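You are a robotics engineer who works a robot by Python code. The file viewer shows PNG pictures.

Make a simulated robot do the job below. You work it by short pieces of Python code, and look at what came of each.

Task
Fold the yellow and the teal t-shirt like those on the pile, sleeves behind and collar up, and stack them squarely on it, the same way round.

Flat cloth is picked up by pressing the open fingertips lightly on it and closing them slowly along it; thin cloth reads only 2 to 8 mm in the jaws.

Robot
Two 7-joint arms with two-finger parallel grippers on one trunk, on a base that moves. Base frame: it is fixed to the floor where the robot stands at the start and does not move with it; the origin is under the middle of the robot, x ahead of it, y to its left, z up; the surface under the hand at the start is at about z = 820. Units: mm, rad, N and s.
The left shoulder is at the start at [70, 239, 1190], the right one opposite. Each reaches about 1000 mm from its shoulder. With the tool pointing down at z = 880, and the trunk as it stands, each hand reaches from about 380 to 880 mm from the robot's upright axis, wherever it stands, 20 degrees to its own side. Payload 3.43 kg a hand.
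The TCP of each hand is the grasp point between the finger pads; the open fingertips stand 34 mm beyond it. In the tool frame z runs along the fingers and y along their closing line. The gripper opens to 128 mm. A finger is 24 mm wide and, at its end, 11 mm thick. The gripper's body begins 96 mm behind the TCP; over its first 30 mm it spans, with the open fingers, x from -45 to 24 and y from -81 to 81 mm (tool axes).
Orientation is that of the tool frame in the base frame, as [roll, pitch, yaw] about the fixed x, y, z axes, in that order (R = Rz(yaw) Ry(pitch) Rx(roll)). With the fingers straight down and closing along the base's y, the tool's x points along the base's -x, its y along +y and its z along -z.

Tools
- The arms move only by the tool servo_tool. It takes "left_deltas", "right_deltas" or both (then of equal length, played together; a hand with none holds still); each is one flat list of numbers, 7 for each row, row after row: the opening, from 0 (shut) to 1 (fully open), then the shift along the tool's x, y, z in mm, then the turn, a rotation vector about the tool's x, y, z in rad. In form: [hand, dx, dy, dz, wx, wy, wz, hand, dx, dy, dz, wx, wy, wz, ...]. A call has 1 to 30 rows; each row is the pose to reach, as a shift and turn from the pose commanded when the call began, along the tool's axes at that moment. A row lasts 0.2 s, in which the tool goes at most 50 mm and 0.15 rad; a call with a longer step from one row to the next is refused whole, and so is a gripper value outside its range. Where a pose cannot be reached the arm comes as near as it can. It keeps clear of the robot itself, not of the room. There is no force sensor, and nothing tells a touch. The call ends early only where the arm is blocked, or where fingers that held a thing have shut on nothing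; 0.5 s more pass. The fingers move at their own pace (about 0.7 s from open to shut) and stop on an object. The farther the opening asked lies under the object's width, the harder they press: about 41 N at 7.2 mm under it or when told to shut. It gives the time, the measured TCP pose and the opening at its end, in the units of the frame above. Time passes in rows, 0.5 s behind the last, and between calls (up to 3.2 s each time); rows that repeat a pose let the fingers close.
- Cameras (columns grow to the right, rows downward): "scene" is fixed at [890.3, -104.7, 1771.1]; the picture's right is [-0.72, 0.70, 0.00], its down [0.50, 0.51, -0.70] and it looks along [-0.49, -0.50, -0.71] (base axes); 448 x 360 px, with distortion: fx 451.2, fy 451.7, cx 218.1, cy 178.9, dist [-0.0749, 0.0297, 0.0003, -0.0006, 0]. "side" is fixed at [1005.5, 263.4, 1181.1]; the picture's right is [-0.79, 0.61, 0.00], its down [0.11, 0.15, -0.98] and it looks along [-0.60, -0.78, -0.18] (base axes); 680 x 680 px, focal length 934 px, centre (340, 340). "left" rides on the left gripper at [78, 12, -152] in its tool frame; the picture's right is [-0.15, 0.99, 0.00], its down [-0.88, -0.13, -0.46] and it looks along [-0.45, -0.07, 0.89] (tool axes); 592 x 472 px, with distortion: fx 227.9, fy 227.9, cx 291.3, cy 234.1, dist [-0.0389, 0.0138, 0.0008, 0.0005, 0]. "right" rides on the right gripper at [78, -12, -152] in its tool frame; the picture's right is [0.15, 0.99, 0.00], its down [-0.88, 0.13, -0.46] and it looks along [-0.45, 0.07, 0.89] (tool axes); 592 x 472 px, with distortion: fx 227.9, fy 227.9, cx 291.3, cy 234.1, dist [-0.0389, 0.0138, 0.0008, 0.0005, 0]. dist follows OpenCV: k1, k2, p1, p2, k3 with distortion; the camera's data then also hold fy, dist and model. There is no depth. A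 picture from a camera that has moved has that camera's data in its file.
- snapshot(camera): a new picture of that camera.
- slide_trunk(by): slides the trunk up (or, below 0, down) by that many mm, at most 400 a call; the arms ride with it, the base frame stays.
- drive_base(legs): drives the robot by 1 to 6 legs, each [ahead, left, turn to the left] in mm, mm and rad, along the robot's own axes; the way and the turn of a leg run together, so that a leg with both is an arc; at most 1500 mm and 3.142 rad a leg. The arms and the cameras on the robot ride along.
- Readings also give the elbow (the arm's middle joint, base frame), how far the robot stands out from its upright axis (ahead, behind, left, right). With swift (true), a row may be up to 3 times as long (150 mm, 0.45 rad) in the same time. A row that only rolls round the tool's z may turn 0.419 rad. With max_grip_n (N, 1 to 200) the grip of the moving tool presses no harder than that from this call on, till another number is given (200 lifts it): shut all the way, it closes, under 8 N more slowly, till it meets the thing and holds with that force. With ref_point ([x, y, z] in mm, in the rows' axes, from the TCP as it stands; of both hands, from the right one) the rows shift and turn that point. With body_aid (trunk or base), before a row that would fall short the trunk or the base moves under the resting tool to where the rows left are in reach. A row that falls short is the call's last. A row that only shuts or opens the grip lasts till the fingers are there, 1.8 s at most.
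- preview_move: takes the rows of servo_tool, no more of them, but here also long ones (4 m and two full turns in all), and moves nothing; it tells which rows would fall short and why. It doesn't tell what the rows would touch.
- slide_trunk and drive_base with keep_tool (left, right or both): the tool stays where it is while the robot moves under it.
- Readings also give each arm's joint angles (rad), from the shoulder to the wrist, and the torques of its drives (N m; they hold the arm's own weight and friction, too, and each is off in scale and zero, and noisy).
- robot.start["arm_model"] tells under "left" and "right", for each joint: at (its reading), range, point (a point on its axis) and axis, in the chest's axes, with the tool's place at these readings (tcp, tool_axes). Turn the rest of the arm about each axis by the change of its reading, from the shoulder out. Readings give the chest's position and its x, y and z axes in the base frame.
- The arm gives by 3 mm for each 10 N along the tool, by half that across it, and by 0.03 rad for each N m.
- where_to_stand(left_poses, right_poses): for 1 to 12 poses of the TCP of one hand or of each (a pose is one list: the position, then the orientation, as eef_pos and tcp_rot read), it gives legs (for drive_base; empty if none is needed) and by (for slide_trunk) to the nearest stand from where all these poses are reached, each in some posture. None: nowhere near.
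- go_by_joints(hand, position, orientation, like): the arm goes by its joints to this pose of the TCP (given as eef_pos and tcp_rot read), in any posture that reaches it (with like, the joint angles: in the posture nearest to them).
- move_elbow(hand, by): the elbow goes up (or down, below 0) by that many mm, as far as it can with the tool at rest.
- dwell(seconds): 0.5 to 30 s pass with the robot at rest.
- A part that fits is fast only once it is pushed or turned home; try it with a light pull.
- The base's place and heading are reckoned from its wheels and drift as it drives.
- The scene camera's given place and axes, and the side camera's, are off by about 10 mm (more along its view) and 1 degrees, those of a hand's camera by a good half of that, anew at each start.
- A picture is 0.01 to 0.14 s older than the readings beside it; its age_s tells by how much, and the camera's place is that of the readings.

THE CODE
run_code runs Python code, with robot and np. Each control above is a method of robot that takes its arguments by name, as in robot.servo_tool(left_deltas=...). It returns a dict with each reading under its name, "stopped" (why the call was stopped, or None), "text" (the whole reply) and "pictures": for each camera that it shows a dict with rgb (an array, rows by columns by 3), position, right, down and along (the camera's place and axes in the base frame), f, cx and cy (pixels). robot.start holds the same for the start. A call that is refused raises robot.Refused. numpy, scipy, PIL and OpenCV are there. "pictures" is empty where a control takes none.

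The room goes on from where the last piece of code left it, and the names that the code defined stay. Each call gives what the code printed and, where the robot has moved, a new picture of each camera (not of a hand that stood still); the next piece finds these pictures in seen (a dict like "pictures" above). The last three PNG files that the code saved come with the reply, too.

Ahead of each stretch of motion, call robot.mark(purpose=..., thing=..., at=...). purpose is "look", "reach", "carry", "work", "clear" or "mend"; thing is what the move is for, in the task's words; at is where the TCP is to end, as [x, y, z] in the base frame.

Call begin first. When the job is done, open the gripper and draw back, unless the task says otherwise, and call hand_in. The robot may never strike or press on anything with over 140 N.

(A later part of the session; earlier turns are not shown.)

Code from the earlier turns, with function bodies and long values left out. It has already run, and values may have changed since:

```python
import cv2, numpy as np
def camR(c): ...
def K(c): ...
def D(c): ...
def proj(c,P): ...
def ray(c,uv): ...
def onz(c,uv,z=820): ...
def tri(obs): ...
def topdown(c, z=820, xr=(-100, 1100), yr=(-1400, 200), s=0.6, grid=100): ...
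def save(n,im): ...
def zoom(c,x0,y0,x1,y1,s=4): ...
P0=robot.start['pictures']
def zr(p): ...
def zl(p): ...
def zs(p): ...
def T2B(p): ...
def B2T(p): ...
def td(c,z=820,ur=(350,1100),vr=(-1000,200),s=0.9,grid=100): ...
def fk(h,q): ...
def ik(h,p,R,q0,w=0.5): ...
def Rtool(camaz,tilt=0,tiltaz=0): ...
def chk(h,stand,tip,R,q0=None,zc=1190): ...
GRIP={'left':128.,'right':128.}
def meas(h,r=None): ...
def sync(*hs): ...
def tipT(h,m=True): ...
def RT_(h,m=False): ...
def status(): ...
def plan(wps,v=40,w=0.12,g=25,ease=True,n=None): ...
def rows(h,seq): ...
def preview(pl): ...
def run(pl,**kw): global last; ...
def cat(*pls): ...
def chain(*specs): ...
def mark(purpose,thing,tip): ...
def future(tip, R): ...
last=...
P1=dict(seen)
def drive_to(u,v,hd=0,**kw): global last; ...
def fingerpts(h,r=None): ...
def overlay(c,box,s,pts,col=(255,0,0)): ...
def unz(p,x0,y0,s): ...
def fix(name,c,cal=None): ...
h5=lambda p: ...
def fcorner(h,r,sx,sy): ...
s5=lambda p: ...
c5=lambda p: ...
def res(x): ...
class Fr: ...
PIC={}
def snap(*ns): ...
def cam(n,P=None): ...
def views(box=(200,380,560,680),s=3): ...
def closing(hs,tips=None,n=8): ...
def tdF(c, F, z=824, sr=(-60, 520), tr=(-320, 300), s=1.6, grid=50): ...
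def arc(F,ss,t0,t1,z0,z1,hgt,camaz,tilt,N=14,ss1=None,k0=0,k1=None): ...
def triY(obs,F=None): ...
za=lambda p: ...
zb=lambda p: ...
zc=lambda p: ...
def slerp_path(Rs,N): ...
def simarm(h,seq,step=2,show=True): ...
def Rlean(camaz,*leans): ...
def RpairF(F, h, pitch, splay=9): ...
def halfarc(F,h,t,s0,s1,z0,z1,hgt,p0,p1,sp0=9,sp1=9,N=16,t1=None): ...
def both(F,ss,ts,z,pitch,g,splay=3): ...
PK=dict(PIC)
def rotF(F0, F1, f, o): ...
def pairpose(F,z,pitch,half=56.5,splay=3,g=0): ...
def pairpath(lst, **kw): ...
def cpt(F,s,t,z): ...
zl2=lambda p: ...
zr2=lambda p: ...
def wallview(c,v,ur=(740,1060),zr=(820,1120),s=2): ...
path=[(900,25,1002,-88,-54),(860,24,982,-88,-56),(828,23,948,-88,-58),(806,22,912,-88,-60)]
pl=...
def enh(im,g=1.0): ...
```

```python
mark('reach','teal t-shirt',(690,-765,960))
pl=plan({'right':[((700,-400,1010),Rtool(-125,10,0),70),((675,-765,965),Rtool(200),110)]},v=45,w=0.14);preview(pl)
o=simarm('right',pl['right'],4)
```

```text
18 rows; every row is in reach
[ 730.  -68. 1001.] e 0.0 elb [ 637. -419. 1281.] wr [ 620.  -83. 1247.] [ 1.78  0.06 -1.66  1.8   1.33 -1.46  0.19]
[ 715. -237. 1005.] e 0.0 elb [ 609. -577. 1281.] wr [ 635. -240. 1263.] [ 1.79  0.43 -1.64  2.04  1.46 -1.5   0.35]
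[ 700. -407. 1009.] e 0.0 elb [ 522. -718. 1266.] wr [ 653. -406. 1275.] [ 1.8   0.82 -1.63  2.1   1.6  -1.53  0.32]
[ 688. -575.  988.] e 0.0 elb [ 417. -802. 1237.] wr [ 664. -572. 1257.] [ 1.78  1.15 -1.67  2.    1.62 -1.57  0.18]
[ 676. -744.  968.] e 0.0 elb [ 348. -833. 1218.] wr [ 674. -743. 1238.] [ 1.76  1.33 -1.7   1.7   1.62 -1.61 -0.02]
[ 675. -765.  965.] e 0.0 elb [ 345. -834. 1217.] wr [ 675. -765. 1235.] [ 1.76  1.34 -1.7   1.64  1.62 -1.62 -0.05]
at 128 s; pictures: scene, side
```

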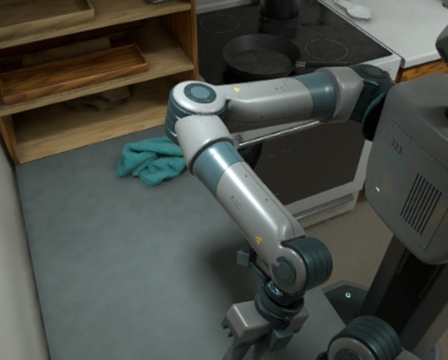

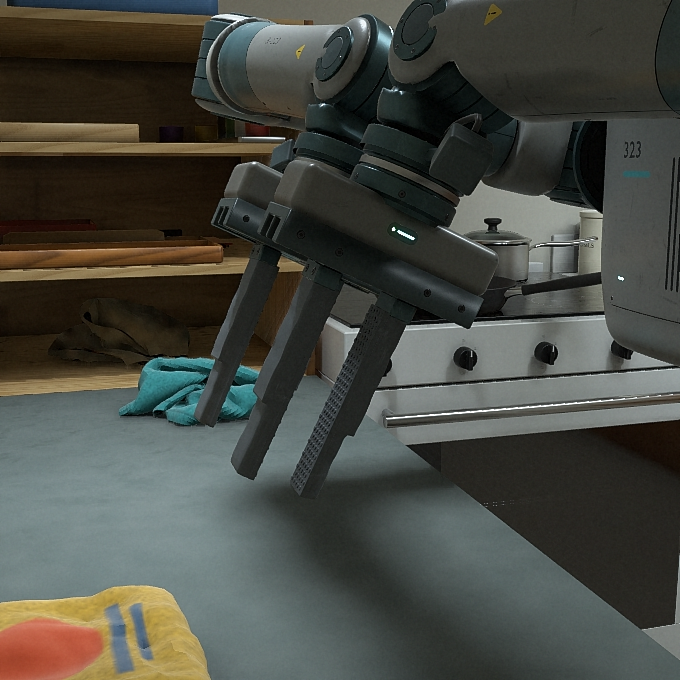

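```python
run(pl);status();snap()
save('a',enh(zoom(PIC['right'],160,100,420,320,4.5)))
save('b',td(cam('right'),850,(470,800),(-950,-660),3,50))
```

```text
left tip [ 727.6   64.8 1000.5] cmd [ 728.    66.5 1000. ] w 28.8 z [ 0.42 -0.04 -0.91] x [-0.01  1.   -0.04] elb [ 479.  387. 1236.] 
    q [1.735, 0.984, -1.609, 2.253, 1.292, -1.426, -0.251] tq [26.78, -1.04, 9.36, -1.6, -0.66, 0.45, -0.37]
right tip [ 675.  -764.5  964.2] cmd [ 675. -765.  965.] w 111.0 z [ 0.  0. -1.] x [-0.94 -0.34 -0.  ] elb [ 342. -840. 1214.] 
    q [1.756, 1.34, -1.684, 1.669, 1.618, -1.63, -0.026] tq [14.83, -4.64, 10.19, -0.38, -0.06, -0.04, -0.04]
t 133.4 stopped None chest [ 150. -191. 1194.]
at 133 s; pictures: scene, right, side, a.png, b.png
```

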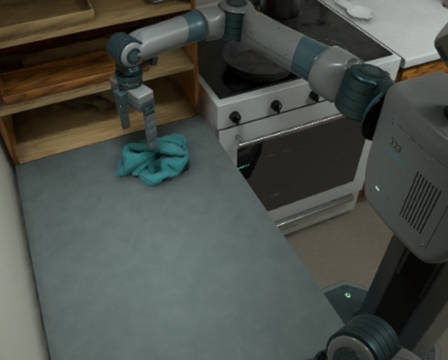

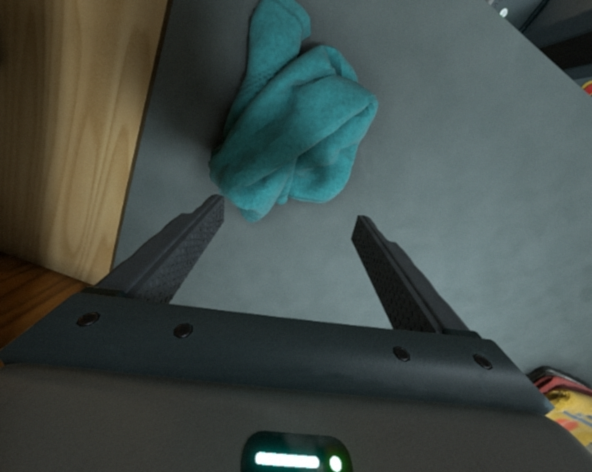

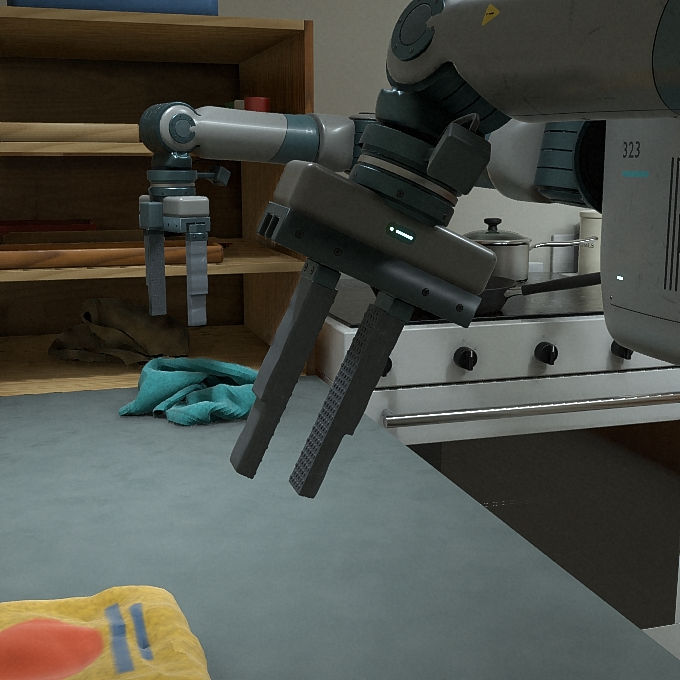

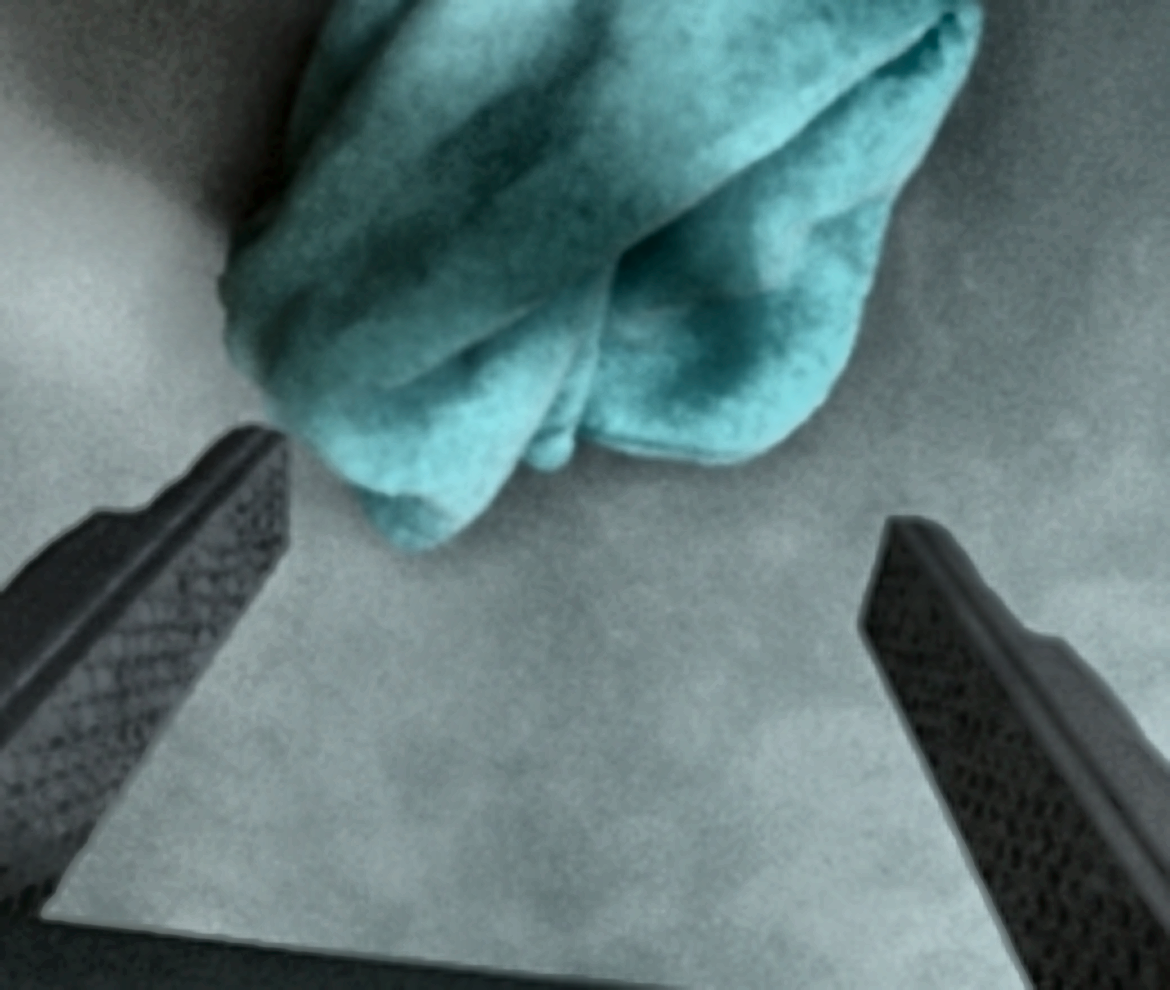

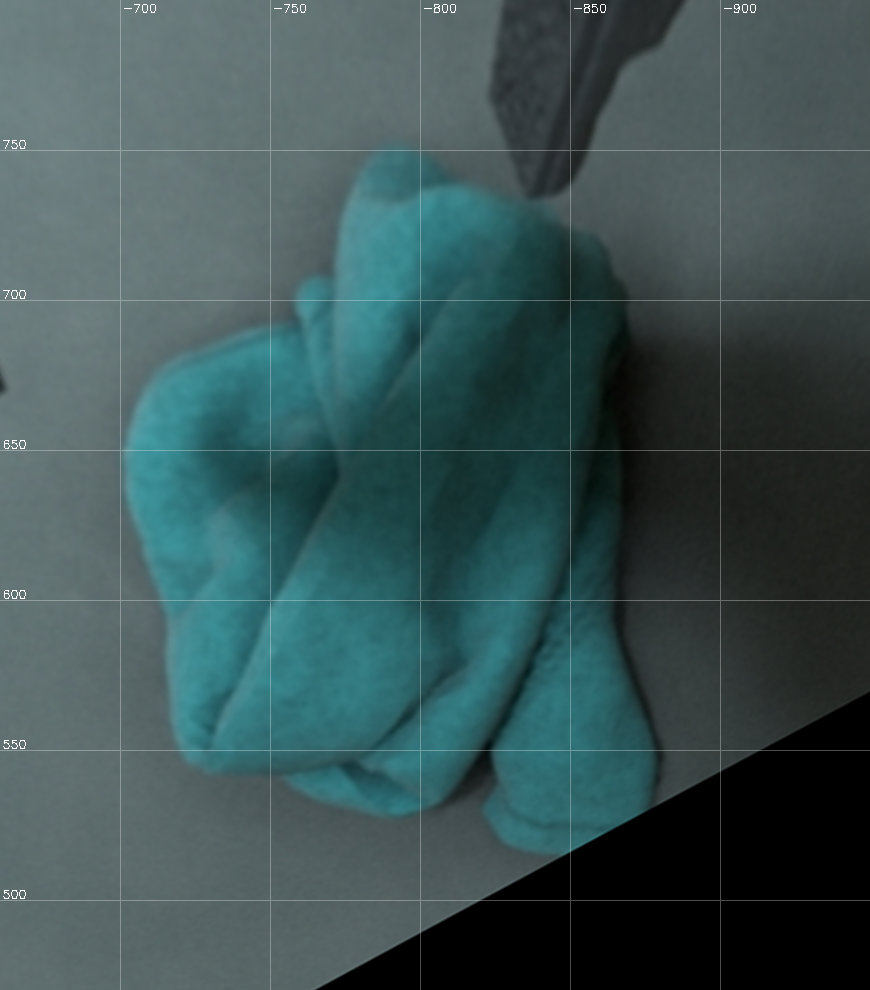

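```python
def avg(n,k=8):
    ims=[robot.snapshot(camera=n)['pictures'][n] for _ in range(k)]
    c=dict(ims[-1]);c['f32']=np.mean([i['rgb'].astype(np.float32) for i in ims],0);c['rgb']=c['f32'].round().astype(np.uint8);PIC[n]=c;return c
def detail(c,box,s=4,sig=5,k=2.2):
    im=c.get('f32',c['rgb'].astype(np.float32))[box[1]:box[3],box[0]:box[2]]
    g=im.mean(2)+4;b=cv2.GaussianBlur(g,(0,0),sig)
    o=im*((g/b)**(k-1)*(110/b)**0.6)[...,None]
    return cv2.resize(np.clip(o,0,255),None,fx=s,fy=s,interpolation=cv2.INTER_CUBIC).clip(0,255).astype(np.uint8)
c=avg('right');save('a',detail(c,(195,0,395,235),5))
c=avg('side');save('b',detail(c,(110,345,270,435),8))
c=avg('scene');save('c',detail(c,(108,120,198,200),10))
```

```text
at 133 s; pictures: a.png, b.png, c.png
```

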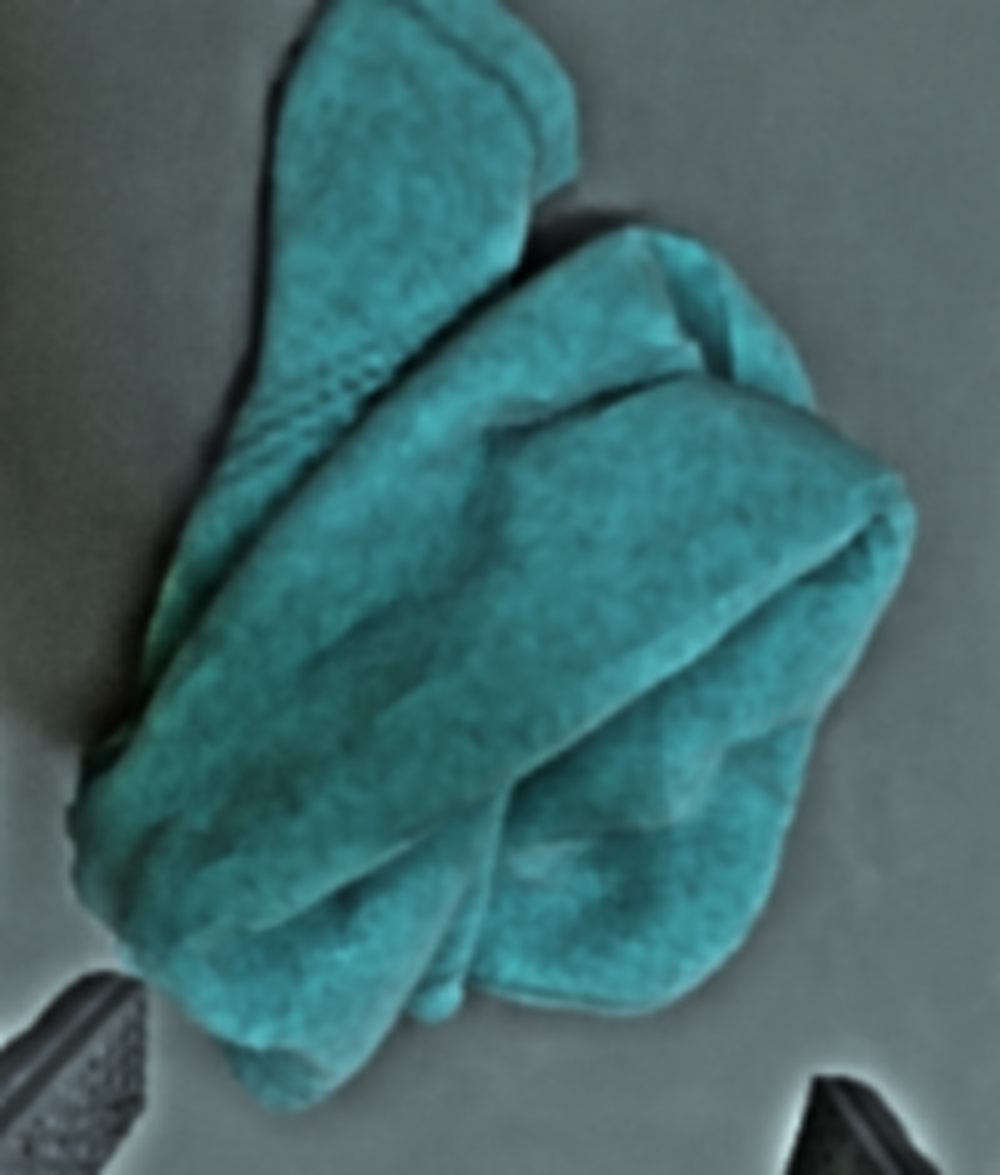

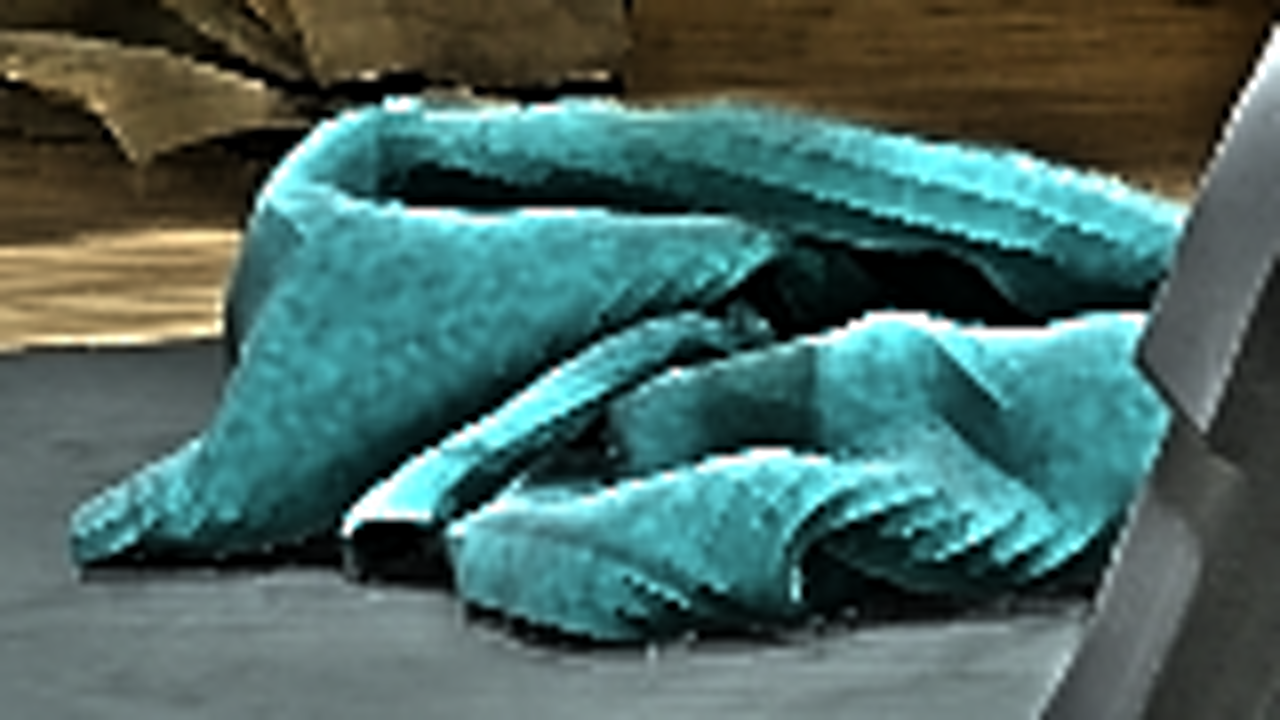

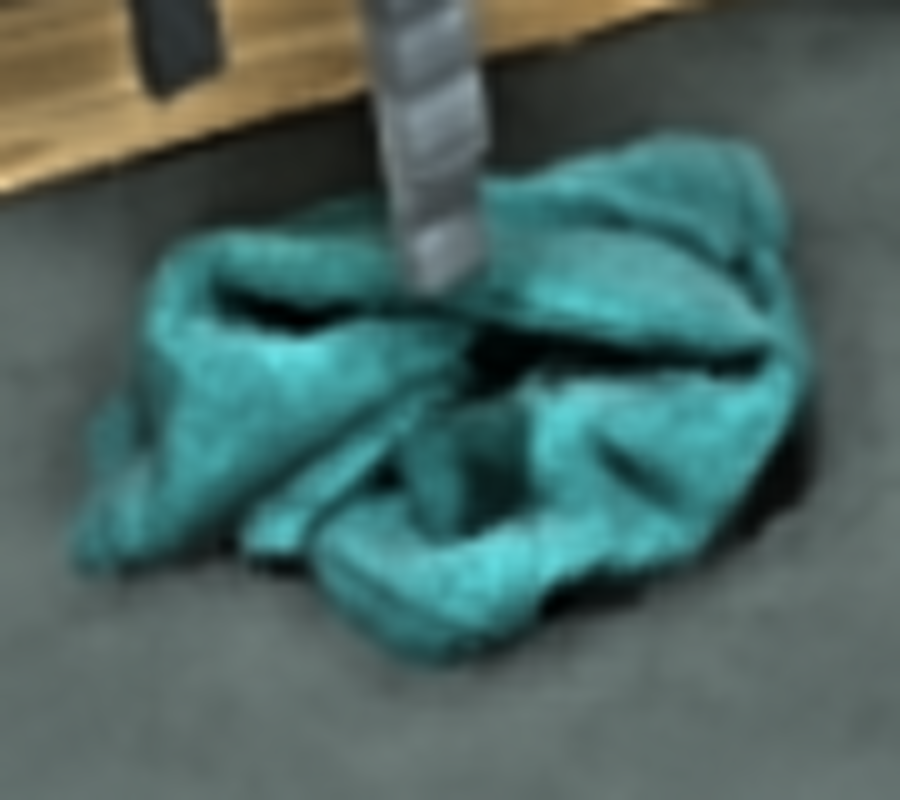

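```python
PT=dict(PIC)
def triP(obs):
    p,e=tri([(cam(n,P),uv) for n,P,uv in obs]);p=B2T(p);print(p.round(1),np.round(e,1));return p
sb=lambda p:unz(p,110,345,8);sc_=lambda p:unz(p,108,120,10);ra=lambda p:unz(p,195,0,5)
e1=triP([('side',PT,sb((395,525))),('scene',PT,sc_((272,542))),('right',PT,ra((437,1015)))])
e2=triP([('side',PT,sb((735,320))),('scene',PT,sc_((440,392)))])
e3=triP([('side',PT,sb((75,530))),('scene',PT,sc_((82,550))),('right',PT,ra((285,1108)))])
e4=triP([('side',PT,sb((455,540))),('scene',PT,sc_((318,548))),('right',PT,ra((475,985)))])
print(np.linalg.norm(e1-e2))
save('a',np.hstack([detail(PK['right'],(485,195,592,335),6),detail(PK['left'],(0,185,110,325),6)]))
```

```text
[ 706.7 -760.5  834.3] [3.  0.9 2.7]
[ 642.9 -772.5  863.4] [4. 4.]
[ 759.2 -786.8  829.7] [0.2 0.2 0.1]
[ 695.2 -755.   831.8] [1.8 1.2 1.9]
71.08961806631359
at 133 s; pictures: a.png
```

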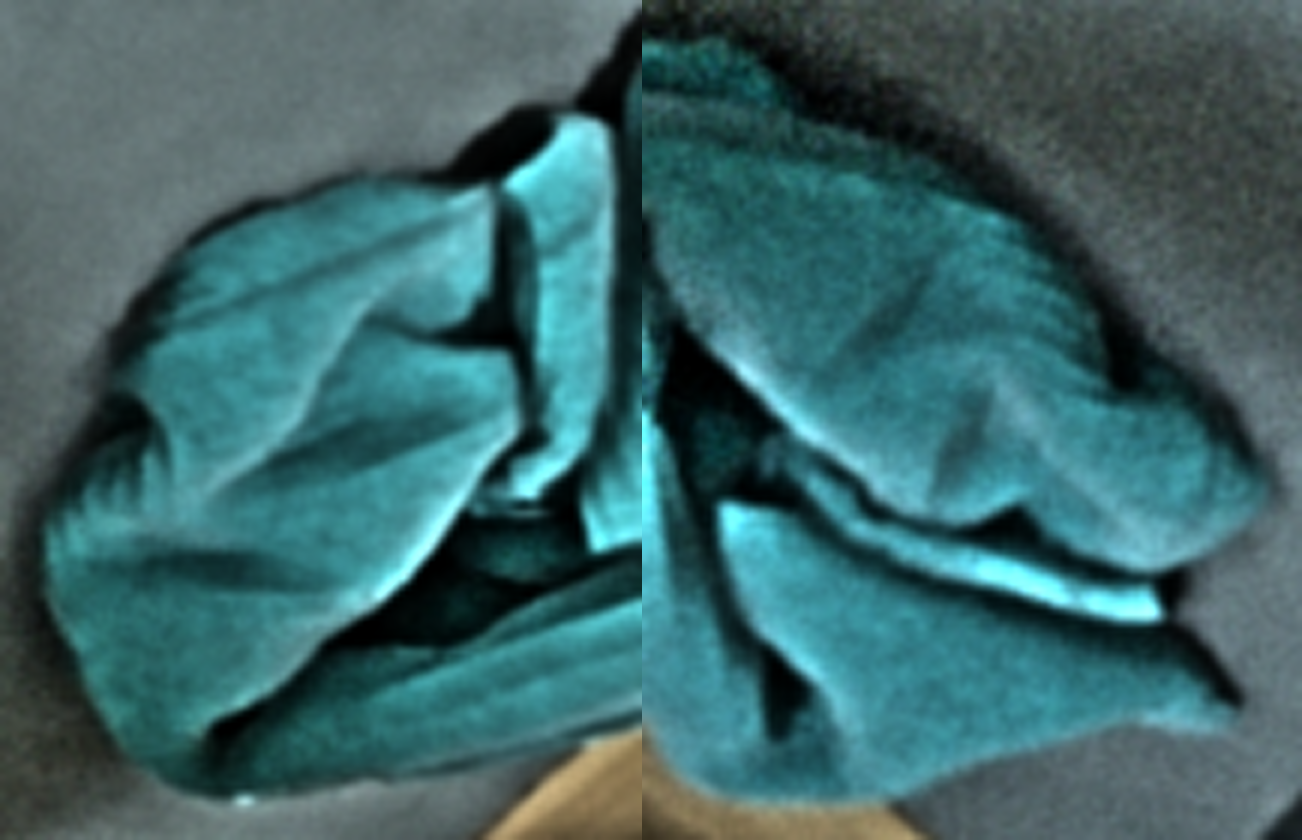

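```python
print('table edge',B2T(onz(cam('right',PT),[(167,5),(140,140),(112,265)],821)).round())
print('shelf boards');triP([('side',P1,(306,263)),('scene',P1,(193,64))]);triP([('side',P1,(305,143)),('scene',P1,(191,5))]);triP([('side',P1,(313,376)),('scene',P1,(200,116))])
triP([('side',P1,(222,247)),('scene',P1,(148,67))])
pl=plan({'right':[((590,-835,945),Rtool(185),60),((542,-858,895),Rtool(180),40)]},v=35);preview(pl)
o=simarm('right',pl['right'],3)
```

```text
table edge [[ 574. -971.  821.]
 [ 726. -968.  821.]
 [ 958. -970.  821.]]
shelf boards
[ 421.5 -977.3 1017.5] [2. 2.]
[ 425.6 -960.9 1220.7] [1.8 1.8]
[ 414.4 -956.5  821.2] [0.1 0.1]
[ 570.3 -968.1 1050.1] [3. 3.]
7 rows; every row is in reach
[ 663. -775.  962.] e 0.0 elb [ 332. -841. 1213.] wr [ 663. -775. 1232.] [ 1.75  1.36 -1.69  1.66  1.61 -1.62 -0.02]
[ 593. -832.  946.] e 0.0 elb [ 256. -855. 1199.] wr [ 593. -832. 1216.] [ 1.75  1.55 -1.69  1.72  1.58 -1.62  0.07]
[ 542. -858.  895.] e 0.0 elb [ 205. -857. 1188.] wr [ 542. -858. 1165.] [ 1.69  1.67 -1.76  1.76  1.55 -1.51  0.09]
[ 542. -858.  895.] e 0.0 elb [ 205. -857. 1188.] wr [ 542. -858. 1165.] [ 1.69  1.67 -1.76  1.76  1.55 -1.51  0.09]
at 133 s; pictures: scene, side
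```

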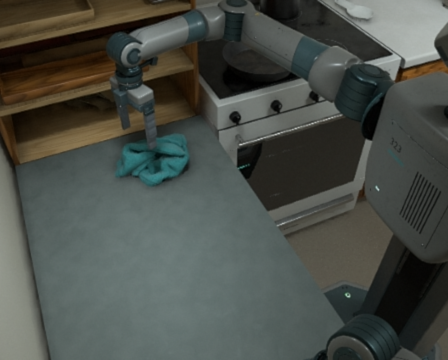

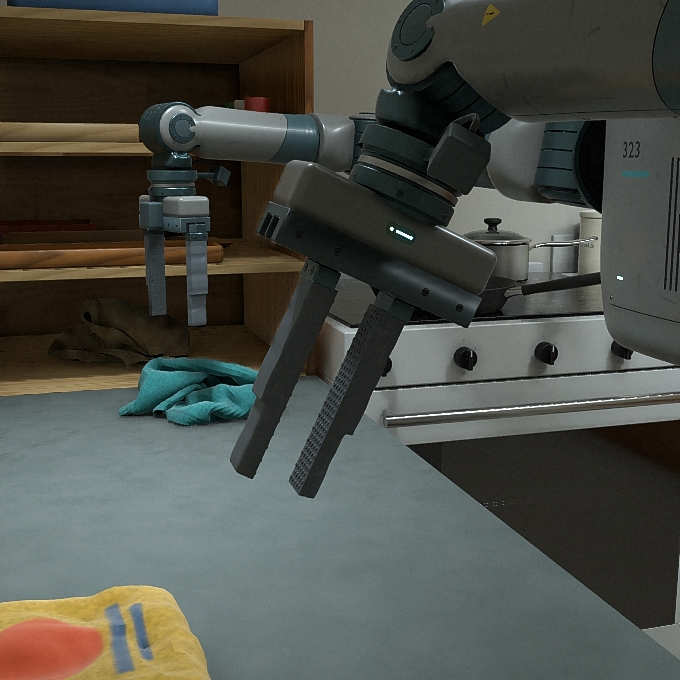

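```python
mark('reach','teal t-shirt sleeve',(542,-860,824))
run(pl);status();snap();c=avg('right');save('a',detail(c,(195,90,395,300),5))
save('b',td(cam('right'),830,(460,660),(-950,-750),4,25))
```

```text
left tip [ 728.3   64.5 1000.4] cmd [ 728.    66.5 1000. ] w 28.8 z [ 0.42 -0.04 -0.91] x [-0.01  1.   -0.04] elb [ 479.  387. 1236.] 
    q [1.735, 0.983, -1.611, 2.25, 1.292, -1.426, -0.255] tq [26.08, -0.66, 10.39, -1.57, -0.76, 0.39, -0.11]
right tip [ 542.4 -857.9  894. ] cmd [ 542. -858.  895.] w 39.8 z [ 0. -0. -1.] x [-1. -0.  0.] elb [ 202. -859. 1189.] 
    q [1.639, 1.676, -1.707, 1.782, 1.546, -1.503, 0.103] tq [6.73, -2.55, 9.88, -0.69, -0.04, -0.13, -0.11]
t 135.3 stopped None chest [ 150. -191. 1194.]
at 135 s; pictures: scene, right, side, a.png, b.png
```

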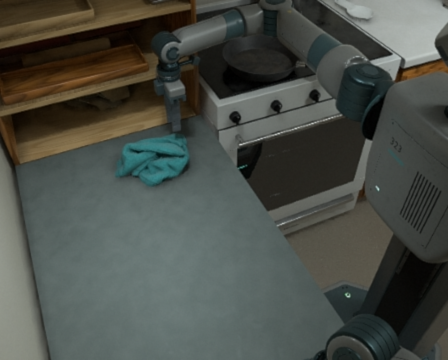

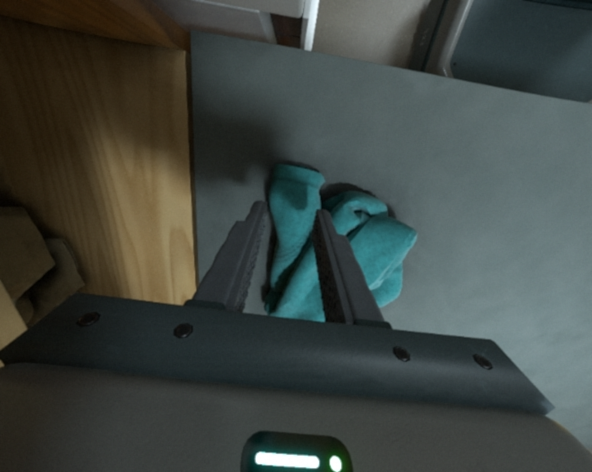

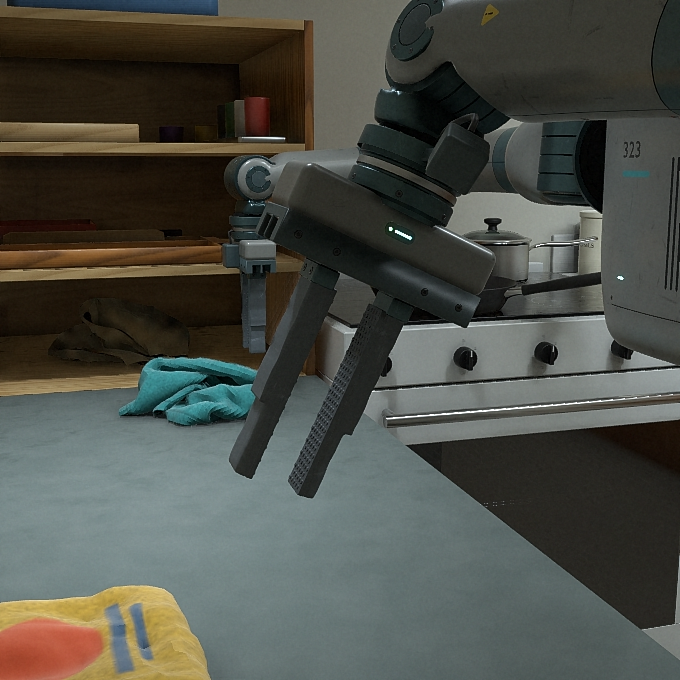

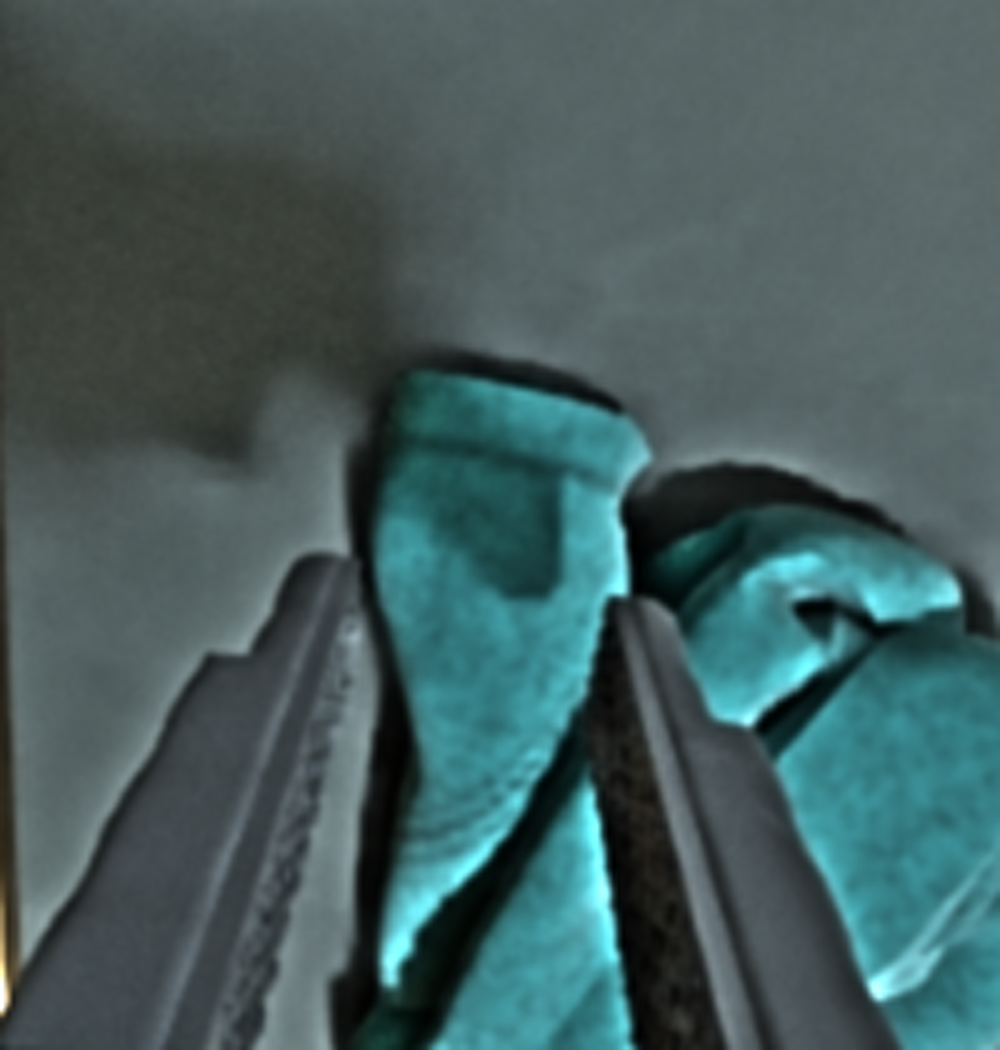

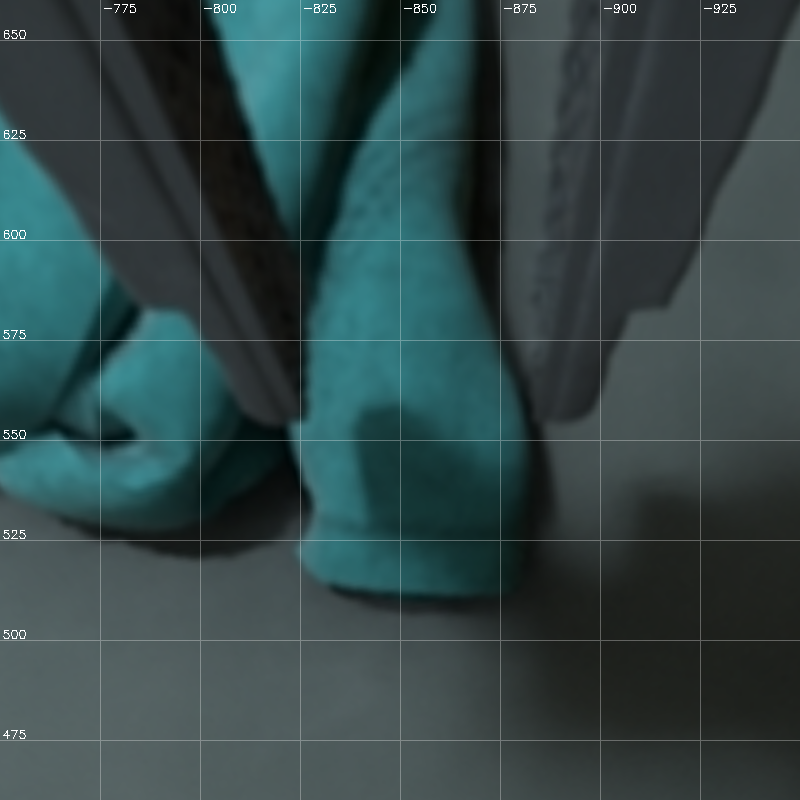

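```python
R180=Rtool(180)
pl=chain(({'right':[((540,-868,860),R180,36),((540,-869,824),R180,36)]},dict(v=22)),({'right':[((540,-862,824),R180,0)]},dict(n=7,ease=False)),({'right':[(None,None,0)]},dict(n=1)))
run(pl);status();snap();c=avg('right',4);save('a',detail(c,(195,120,395,300),5))
```

```text
STOPPED time_s: 138.9
left_eef_pos: [693.1, -182.3, 1031.3]
left_tcp_rot: [2.705, 0.045, 1.232]
left_gripper_width: 28.8
left_joint angles: [1.735, 0.983, -1.611, 2.25, 1.292, -1.426, -0.255]
left_joint torques: [26.09, -1.18, 9.83, -3.65, -0.54, 0.58, -0.23]
left_elbow: [583.0, 199.0, 1236.0]
right_eef_pos: [212.5, -996.6, 860.1]
right_tcp_rot: [3.136, 0.003, 2.794]
right_gripper_width: 5.8
right_joint angles: [1.522, 1.653, -1.791, 1.735, 1.534, -1.3, 0.082]
right_joint torques: [5.88, -0.46, 8.25, 0.18, 0.11, 0.05, -0.13]
right_elbow: [-96.0, -879.0, 1187.0]
right joints allow a turn about the tool's z of: [2.793, -2.967]
trunk travel left (down, up): [-674.0, 266.0]
robot x, y, heading: [74.3, -232.1, -0.356]
stands out: [600.0, 300.0, 650.0, 750.0]
chest position: [75.3, -230.3, 1193.7]
chest axes: [[0.9385, -0.3452, -0.0025], [0.3452, 0.9385, 0.0008], [0.0021, -0.0016, 1.0]]
stopped in row 11 (right hand): the held thing left the tool; the commanded pose is now the measured one
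left tip [ 728.    64.5 1000.5] cmd [ 728.    66.5 1000. ] w 28.8 z [ 0.42 -0.04 -0.91] x [-0.01  1.   -0.04] elb [ 480.  386. 1236.] 
    q [1.735, 0.983, -1.611, 2.25, 1.292, -1.426, -0.255] tq [26.09, -1.18, 9.83, -3.65, -0.54, 0.58, -0.23]
right tip [ 540.6 -863.6  826.1] cmd [ 540.6 -863.6  826.1] w 5.8 z [ 0.    0.01 -1.  ] x [-1. -0. -0.] elb [ 210. -859. 1187.] 
    q [1.522, 1.653, -1.791, 1.735, 1.534, -1.3, 0.082] tq [5.88, -0.46, 8.25, 0.18, 0.11, 0.05, -0.13]
t 138.9 stopped stopped in row 11 (right hand): the held thing left the tool; the commanded pose is now the measured one chest [ 150. -191. 1194.]
at 139 s; pictures: scene, right, side, a.png
```

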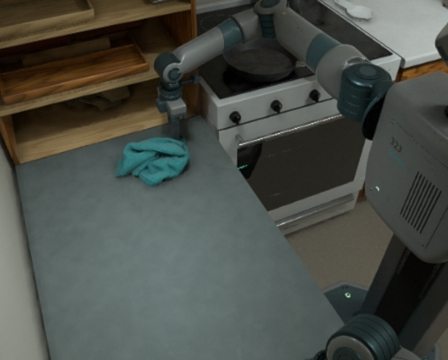

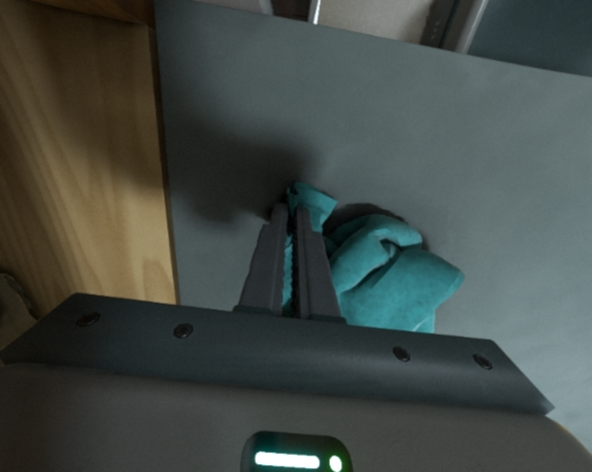

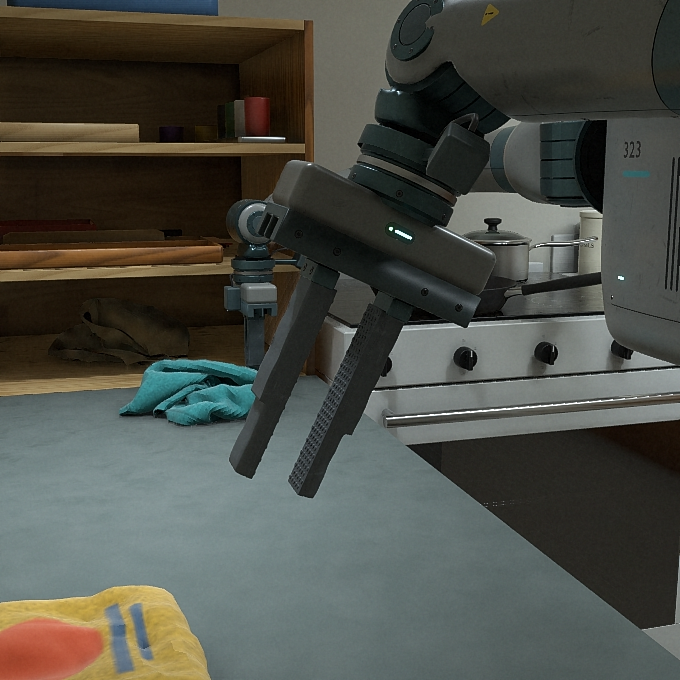

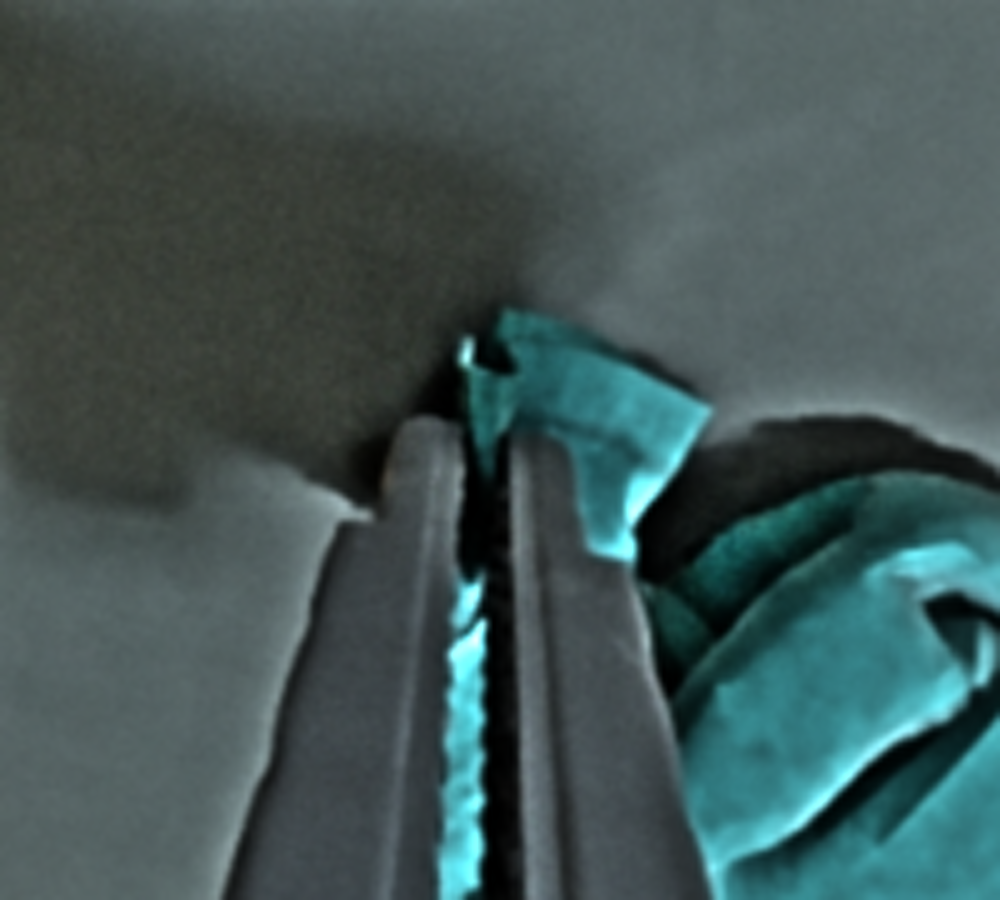

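```python
GRIP['right']=5.8
run(chain(({'right':[(None,None,0)]},dict(n=1)),({'right':[(None,None,0)]},dict(n=1))));print(last['right_gripper_width'])
mark('carry','teal t-shirt',(720,-420,1390))
if last['right_gripper_width']>0.8:
    run(plan({'right':[((545,-858,880),R180,0),((570,-820,970),Rtool(190),0)]},v=30))
status();snap()
```

```text
3.5
left tip [ 728.    64.3 1000.6] cmd [ 728.    66.5 1000. ] w 28.8 z [ 0.42 -0.04 -0.91] x [-0.01  1.   -0.04] elb [ 479.  387. 1236.] 
    q [1.735, 0.983, -1.611, 2.25, 1.292, -1.426, -0.253] tq [25.49, 0.48, 10.95, -3.83, -0.72, 0.57, -0.31]
right tip [ 569.7 -819.9  969.6] cmd [ 570. -820.  970.] w 3.5 z [ 0.  0. -1.] x [-0.99 -0.17 -0.  ] elb [ 232. -859. 1197.] 
    q [1.641, 1.604, -1.508, 1.82, 1.602, -1.693, 0.045] tq [8.43, -1.84, 9.48, -0.44, -0.01, 0.07, -0.1]
t 141.4 stopped None chest [ 150. -191. 1194.]
at 141 s; pictures: scene, right, side
```

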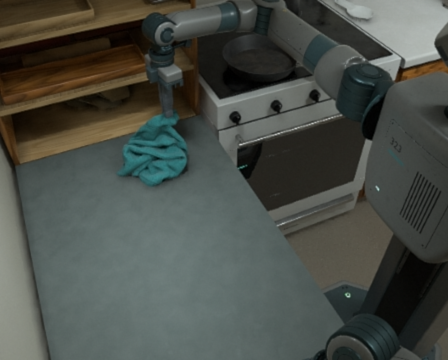

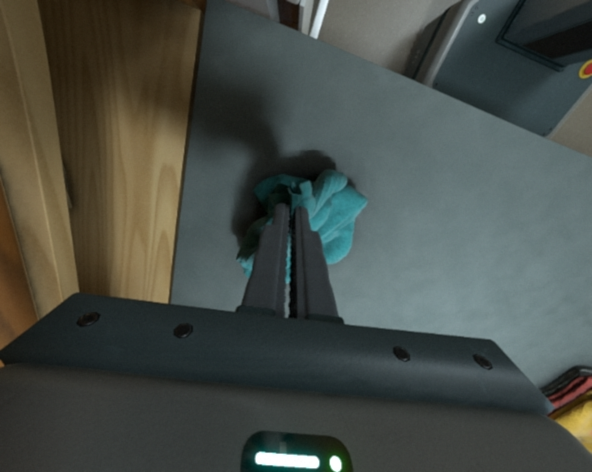

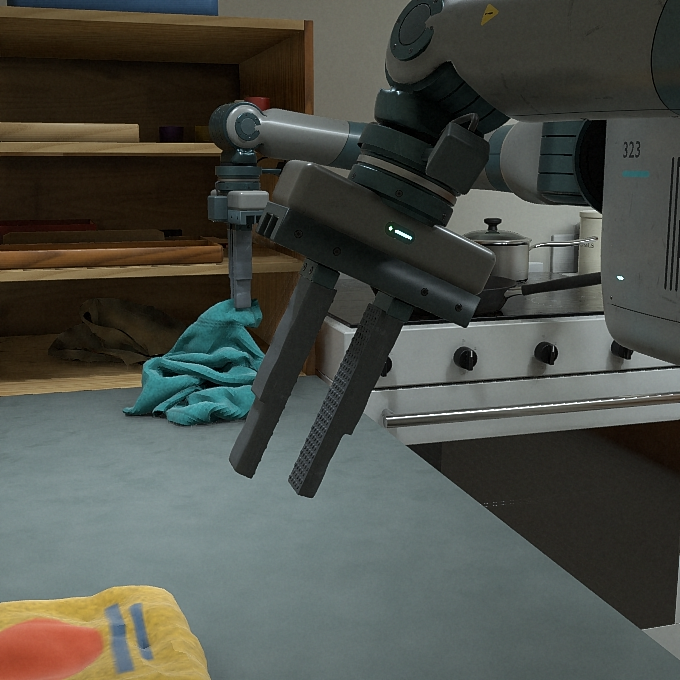

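```python
RLh=Rtool(105,65,-75)
pl=plan({'right':[((640,-720,1180),Rtool(195,22,15),0),((710,-570,1340),Rtool(200,45,20),0),((745,-440,1400),Rtool(200,58,20),0)],
         'left':[((700,20,1005),Rtool(95,35,-35),45),((660,-50,1005),Rtool(100,52,-62),60),((630,-100,1000),RLh,70)]},v=38);preview(pl)
o=simarm('right',pl['right'],4);o=simarm('left',pl['left'],6)
```

```text
18 rows; every row is in reach
[ 575. -812.  986.] e 0.0 elb [ 237. -857. 1200.] wr [ 568. -814. 1256.] [ 1.66  1.59 -1.49  1.82  1.61 -1.7   0.05]
[ 617. -752. 1112.] e 0.0 elb [ 263. -854. 1216.] wr [ 550. -769. 1373.] [ 1.83  1.52 -1.33  1.87  1.71 -1.78  0.15]
[ 660. -676. 1227.] e 0.0 elb [ 311. -843. 1248.] wr [ 536. -714. 1464.] [ 1.96  1.38 -1.22  1.89  1.76 -1.75  0.28]
[ 705. -581. 1328.] e 0.0 elb [ 365. -819. 1288.] wr [ 531. -643. 1525.] [ 2.04  1.21 -1.15  1.89  1.73 -1.63  0.43]
[ 741. -456. 1393.] e 0.0 elb [ 428. -776. 1329.] wr [ 529. -533. 1542.] [ 2.07  1.01 -1.13  1.98  1.56 -1.48  0.71]
[ 745. -440. 1400.] e 0.0 elb [ 437. -768. 1335.] wr [ 530. -518. 1543.] [ 2.08  0.98 -1.13  1.99  1.52 -1.47  0.74]
[ 726.   63. 1000.] e 0.0 elb [ 477.  390. 1233.] wr [ 611.   79. 1244.] [ 1.72  0.99 -1.61  2.25  1.29 -1.4  -0.25]
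[ 701.   21. 1005.] e 0.0 elb [ 439.  418. 1210.] wr [ 574.  108. 1227.] [ 1.64  1.1  -1.55  2.35  1.27 -1.14 -0.15]
[ 663.  -45. 1005.] e 0.0 elb [ 405.  437. 1178.] wr [ 561.  137. 1177.] [ 1.48  1.19 -1.52  2.38  1.37 -0.7  -0.15]
[ 630. -100. 1000.] e 0.0 elb [ 406.  433. 1140.] wr [ 567.  136. 1114.] [ 1.28  1.17 -1.49  2.34  1.69 -0.4  -0.37]
at 141 s; pictures: scene, side
```

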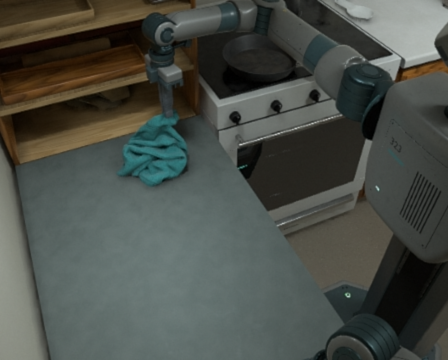

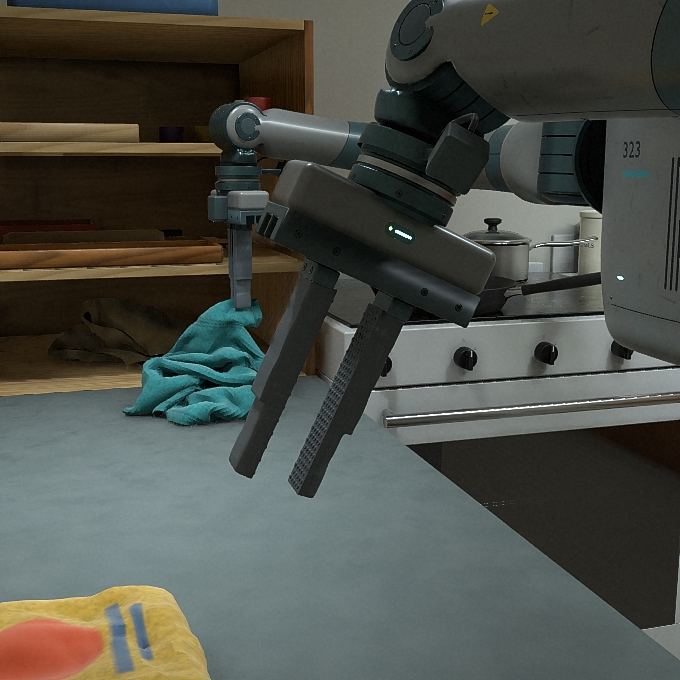

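```python
run(pl);status();snap()
def tealbox(c,pad=12):
    hsv=cv2.cvtColor(c['rgb'],cv2.COLOR_RGB2HSV);m=((hsv[...,0]>80)&(hsv[...,0]<98)&(hsv[...,1]>125)&(hsv[...,2]>25)).astype(np.uint8)
    m=cv2.morphologyEx(m,cv2.MORPH_CLOSE,np.ones((5,5)));n,l,st,_=cv2.connectedComponentsWithStats(m)
    i=1+np.argmax(st[1:,4]);x,y,w,h=st[i,:4];H,W=m.shape
    return (int(max(0,x-pad)),int(max(0,y-pad)),int(min(W,x+w+pad)),int(min(H,y+h+pad)))
BOX={}
def tealviews(ns=('side','scene','left'),k=4):
    for n,f in zip(ns,'abc'):
        c=avg(n,k);b=tealbox(c);s=round(min(1150/(b[3]-b[1]),1200/(b[2]-b[0]),8),1);BOX[n]=(b[0],b[1],s);print(n,b,s);save(f,detail(c,b,s,sig=7,k=1.8))
def U(n,p): return (n,unz(p,*BOX[n]))
tealviews()
```

```text
left tip [ 629.3 -100.1  999.5] cmd [ 630. -100. 1000.] w 69.8 z [ 0.23 -0.88 -0.42] x [-0.11  0.41 -0.91] elb [ 404.  433. 1144.] 
    q [1.292, 1.183, -1.508, 2.351, 1.684, -0.394, -0.365] tq [19.43, 5.01, 9.25, -0.86, -0.07, 1.73, -0.21]
right tip [ 743.5 -439.6 1399.4] cmd [ 745. -440. 1400.] w 3.5 z [ 0.8   0.29 -0.53] x [-0.5  -0.18 -0.85] elb [ 432. -772. 1339.] 
    q [2.107, 0.99, -1.154, 2.004, 1.536, -1.456, 0.757] tq [15.71, -7.69, 7.19, -4.07, -0.7, 0.79, -0.14]
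t 146.3 stopped None chest [ 150. -190. 1195.]
side (39, 0, 210, 367) 3.1
scene (82, 33, 181, 243) 5.5
left (290, 203, 362, 300) 8
at 148 s; pictures: scene, right, left, side, a.png, b.png, c.png
```

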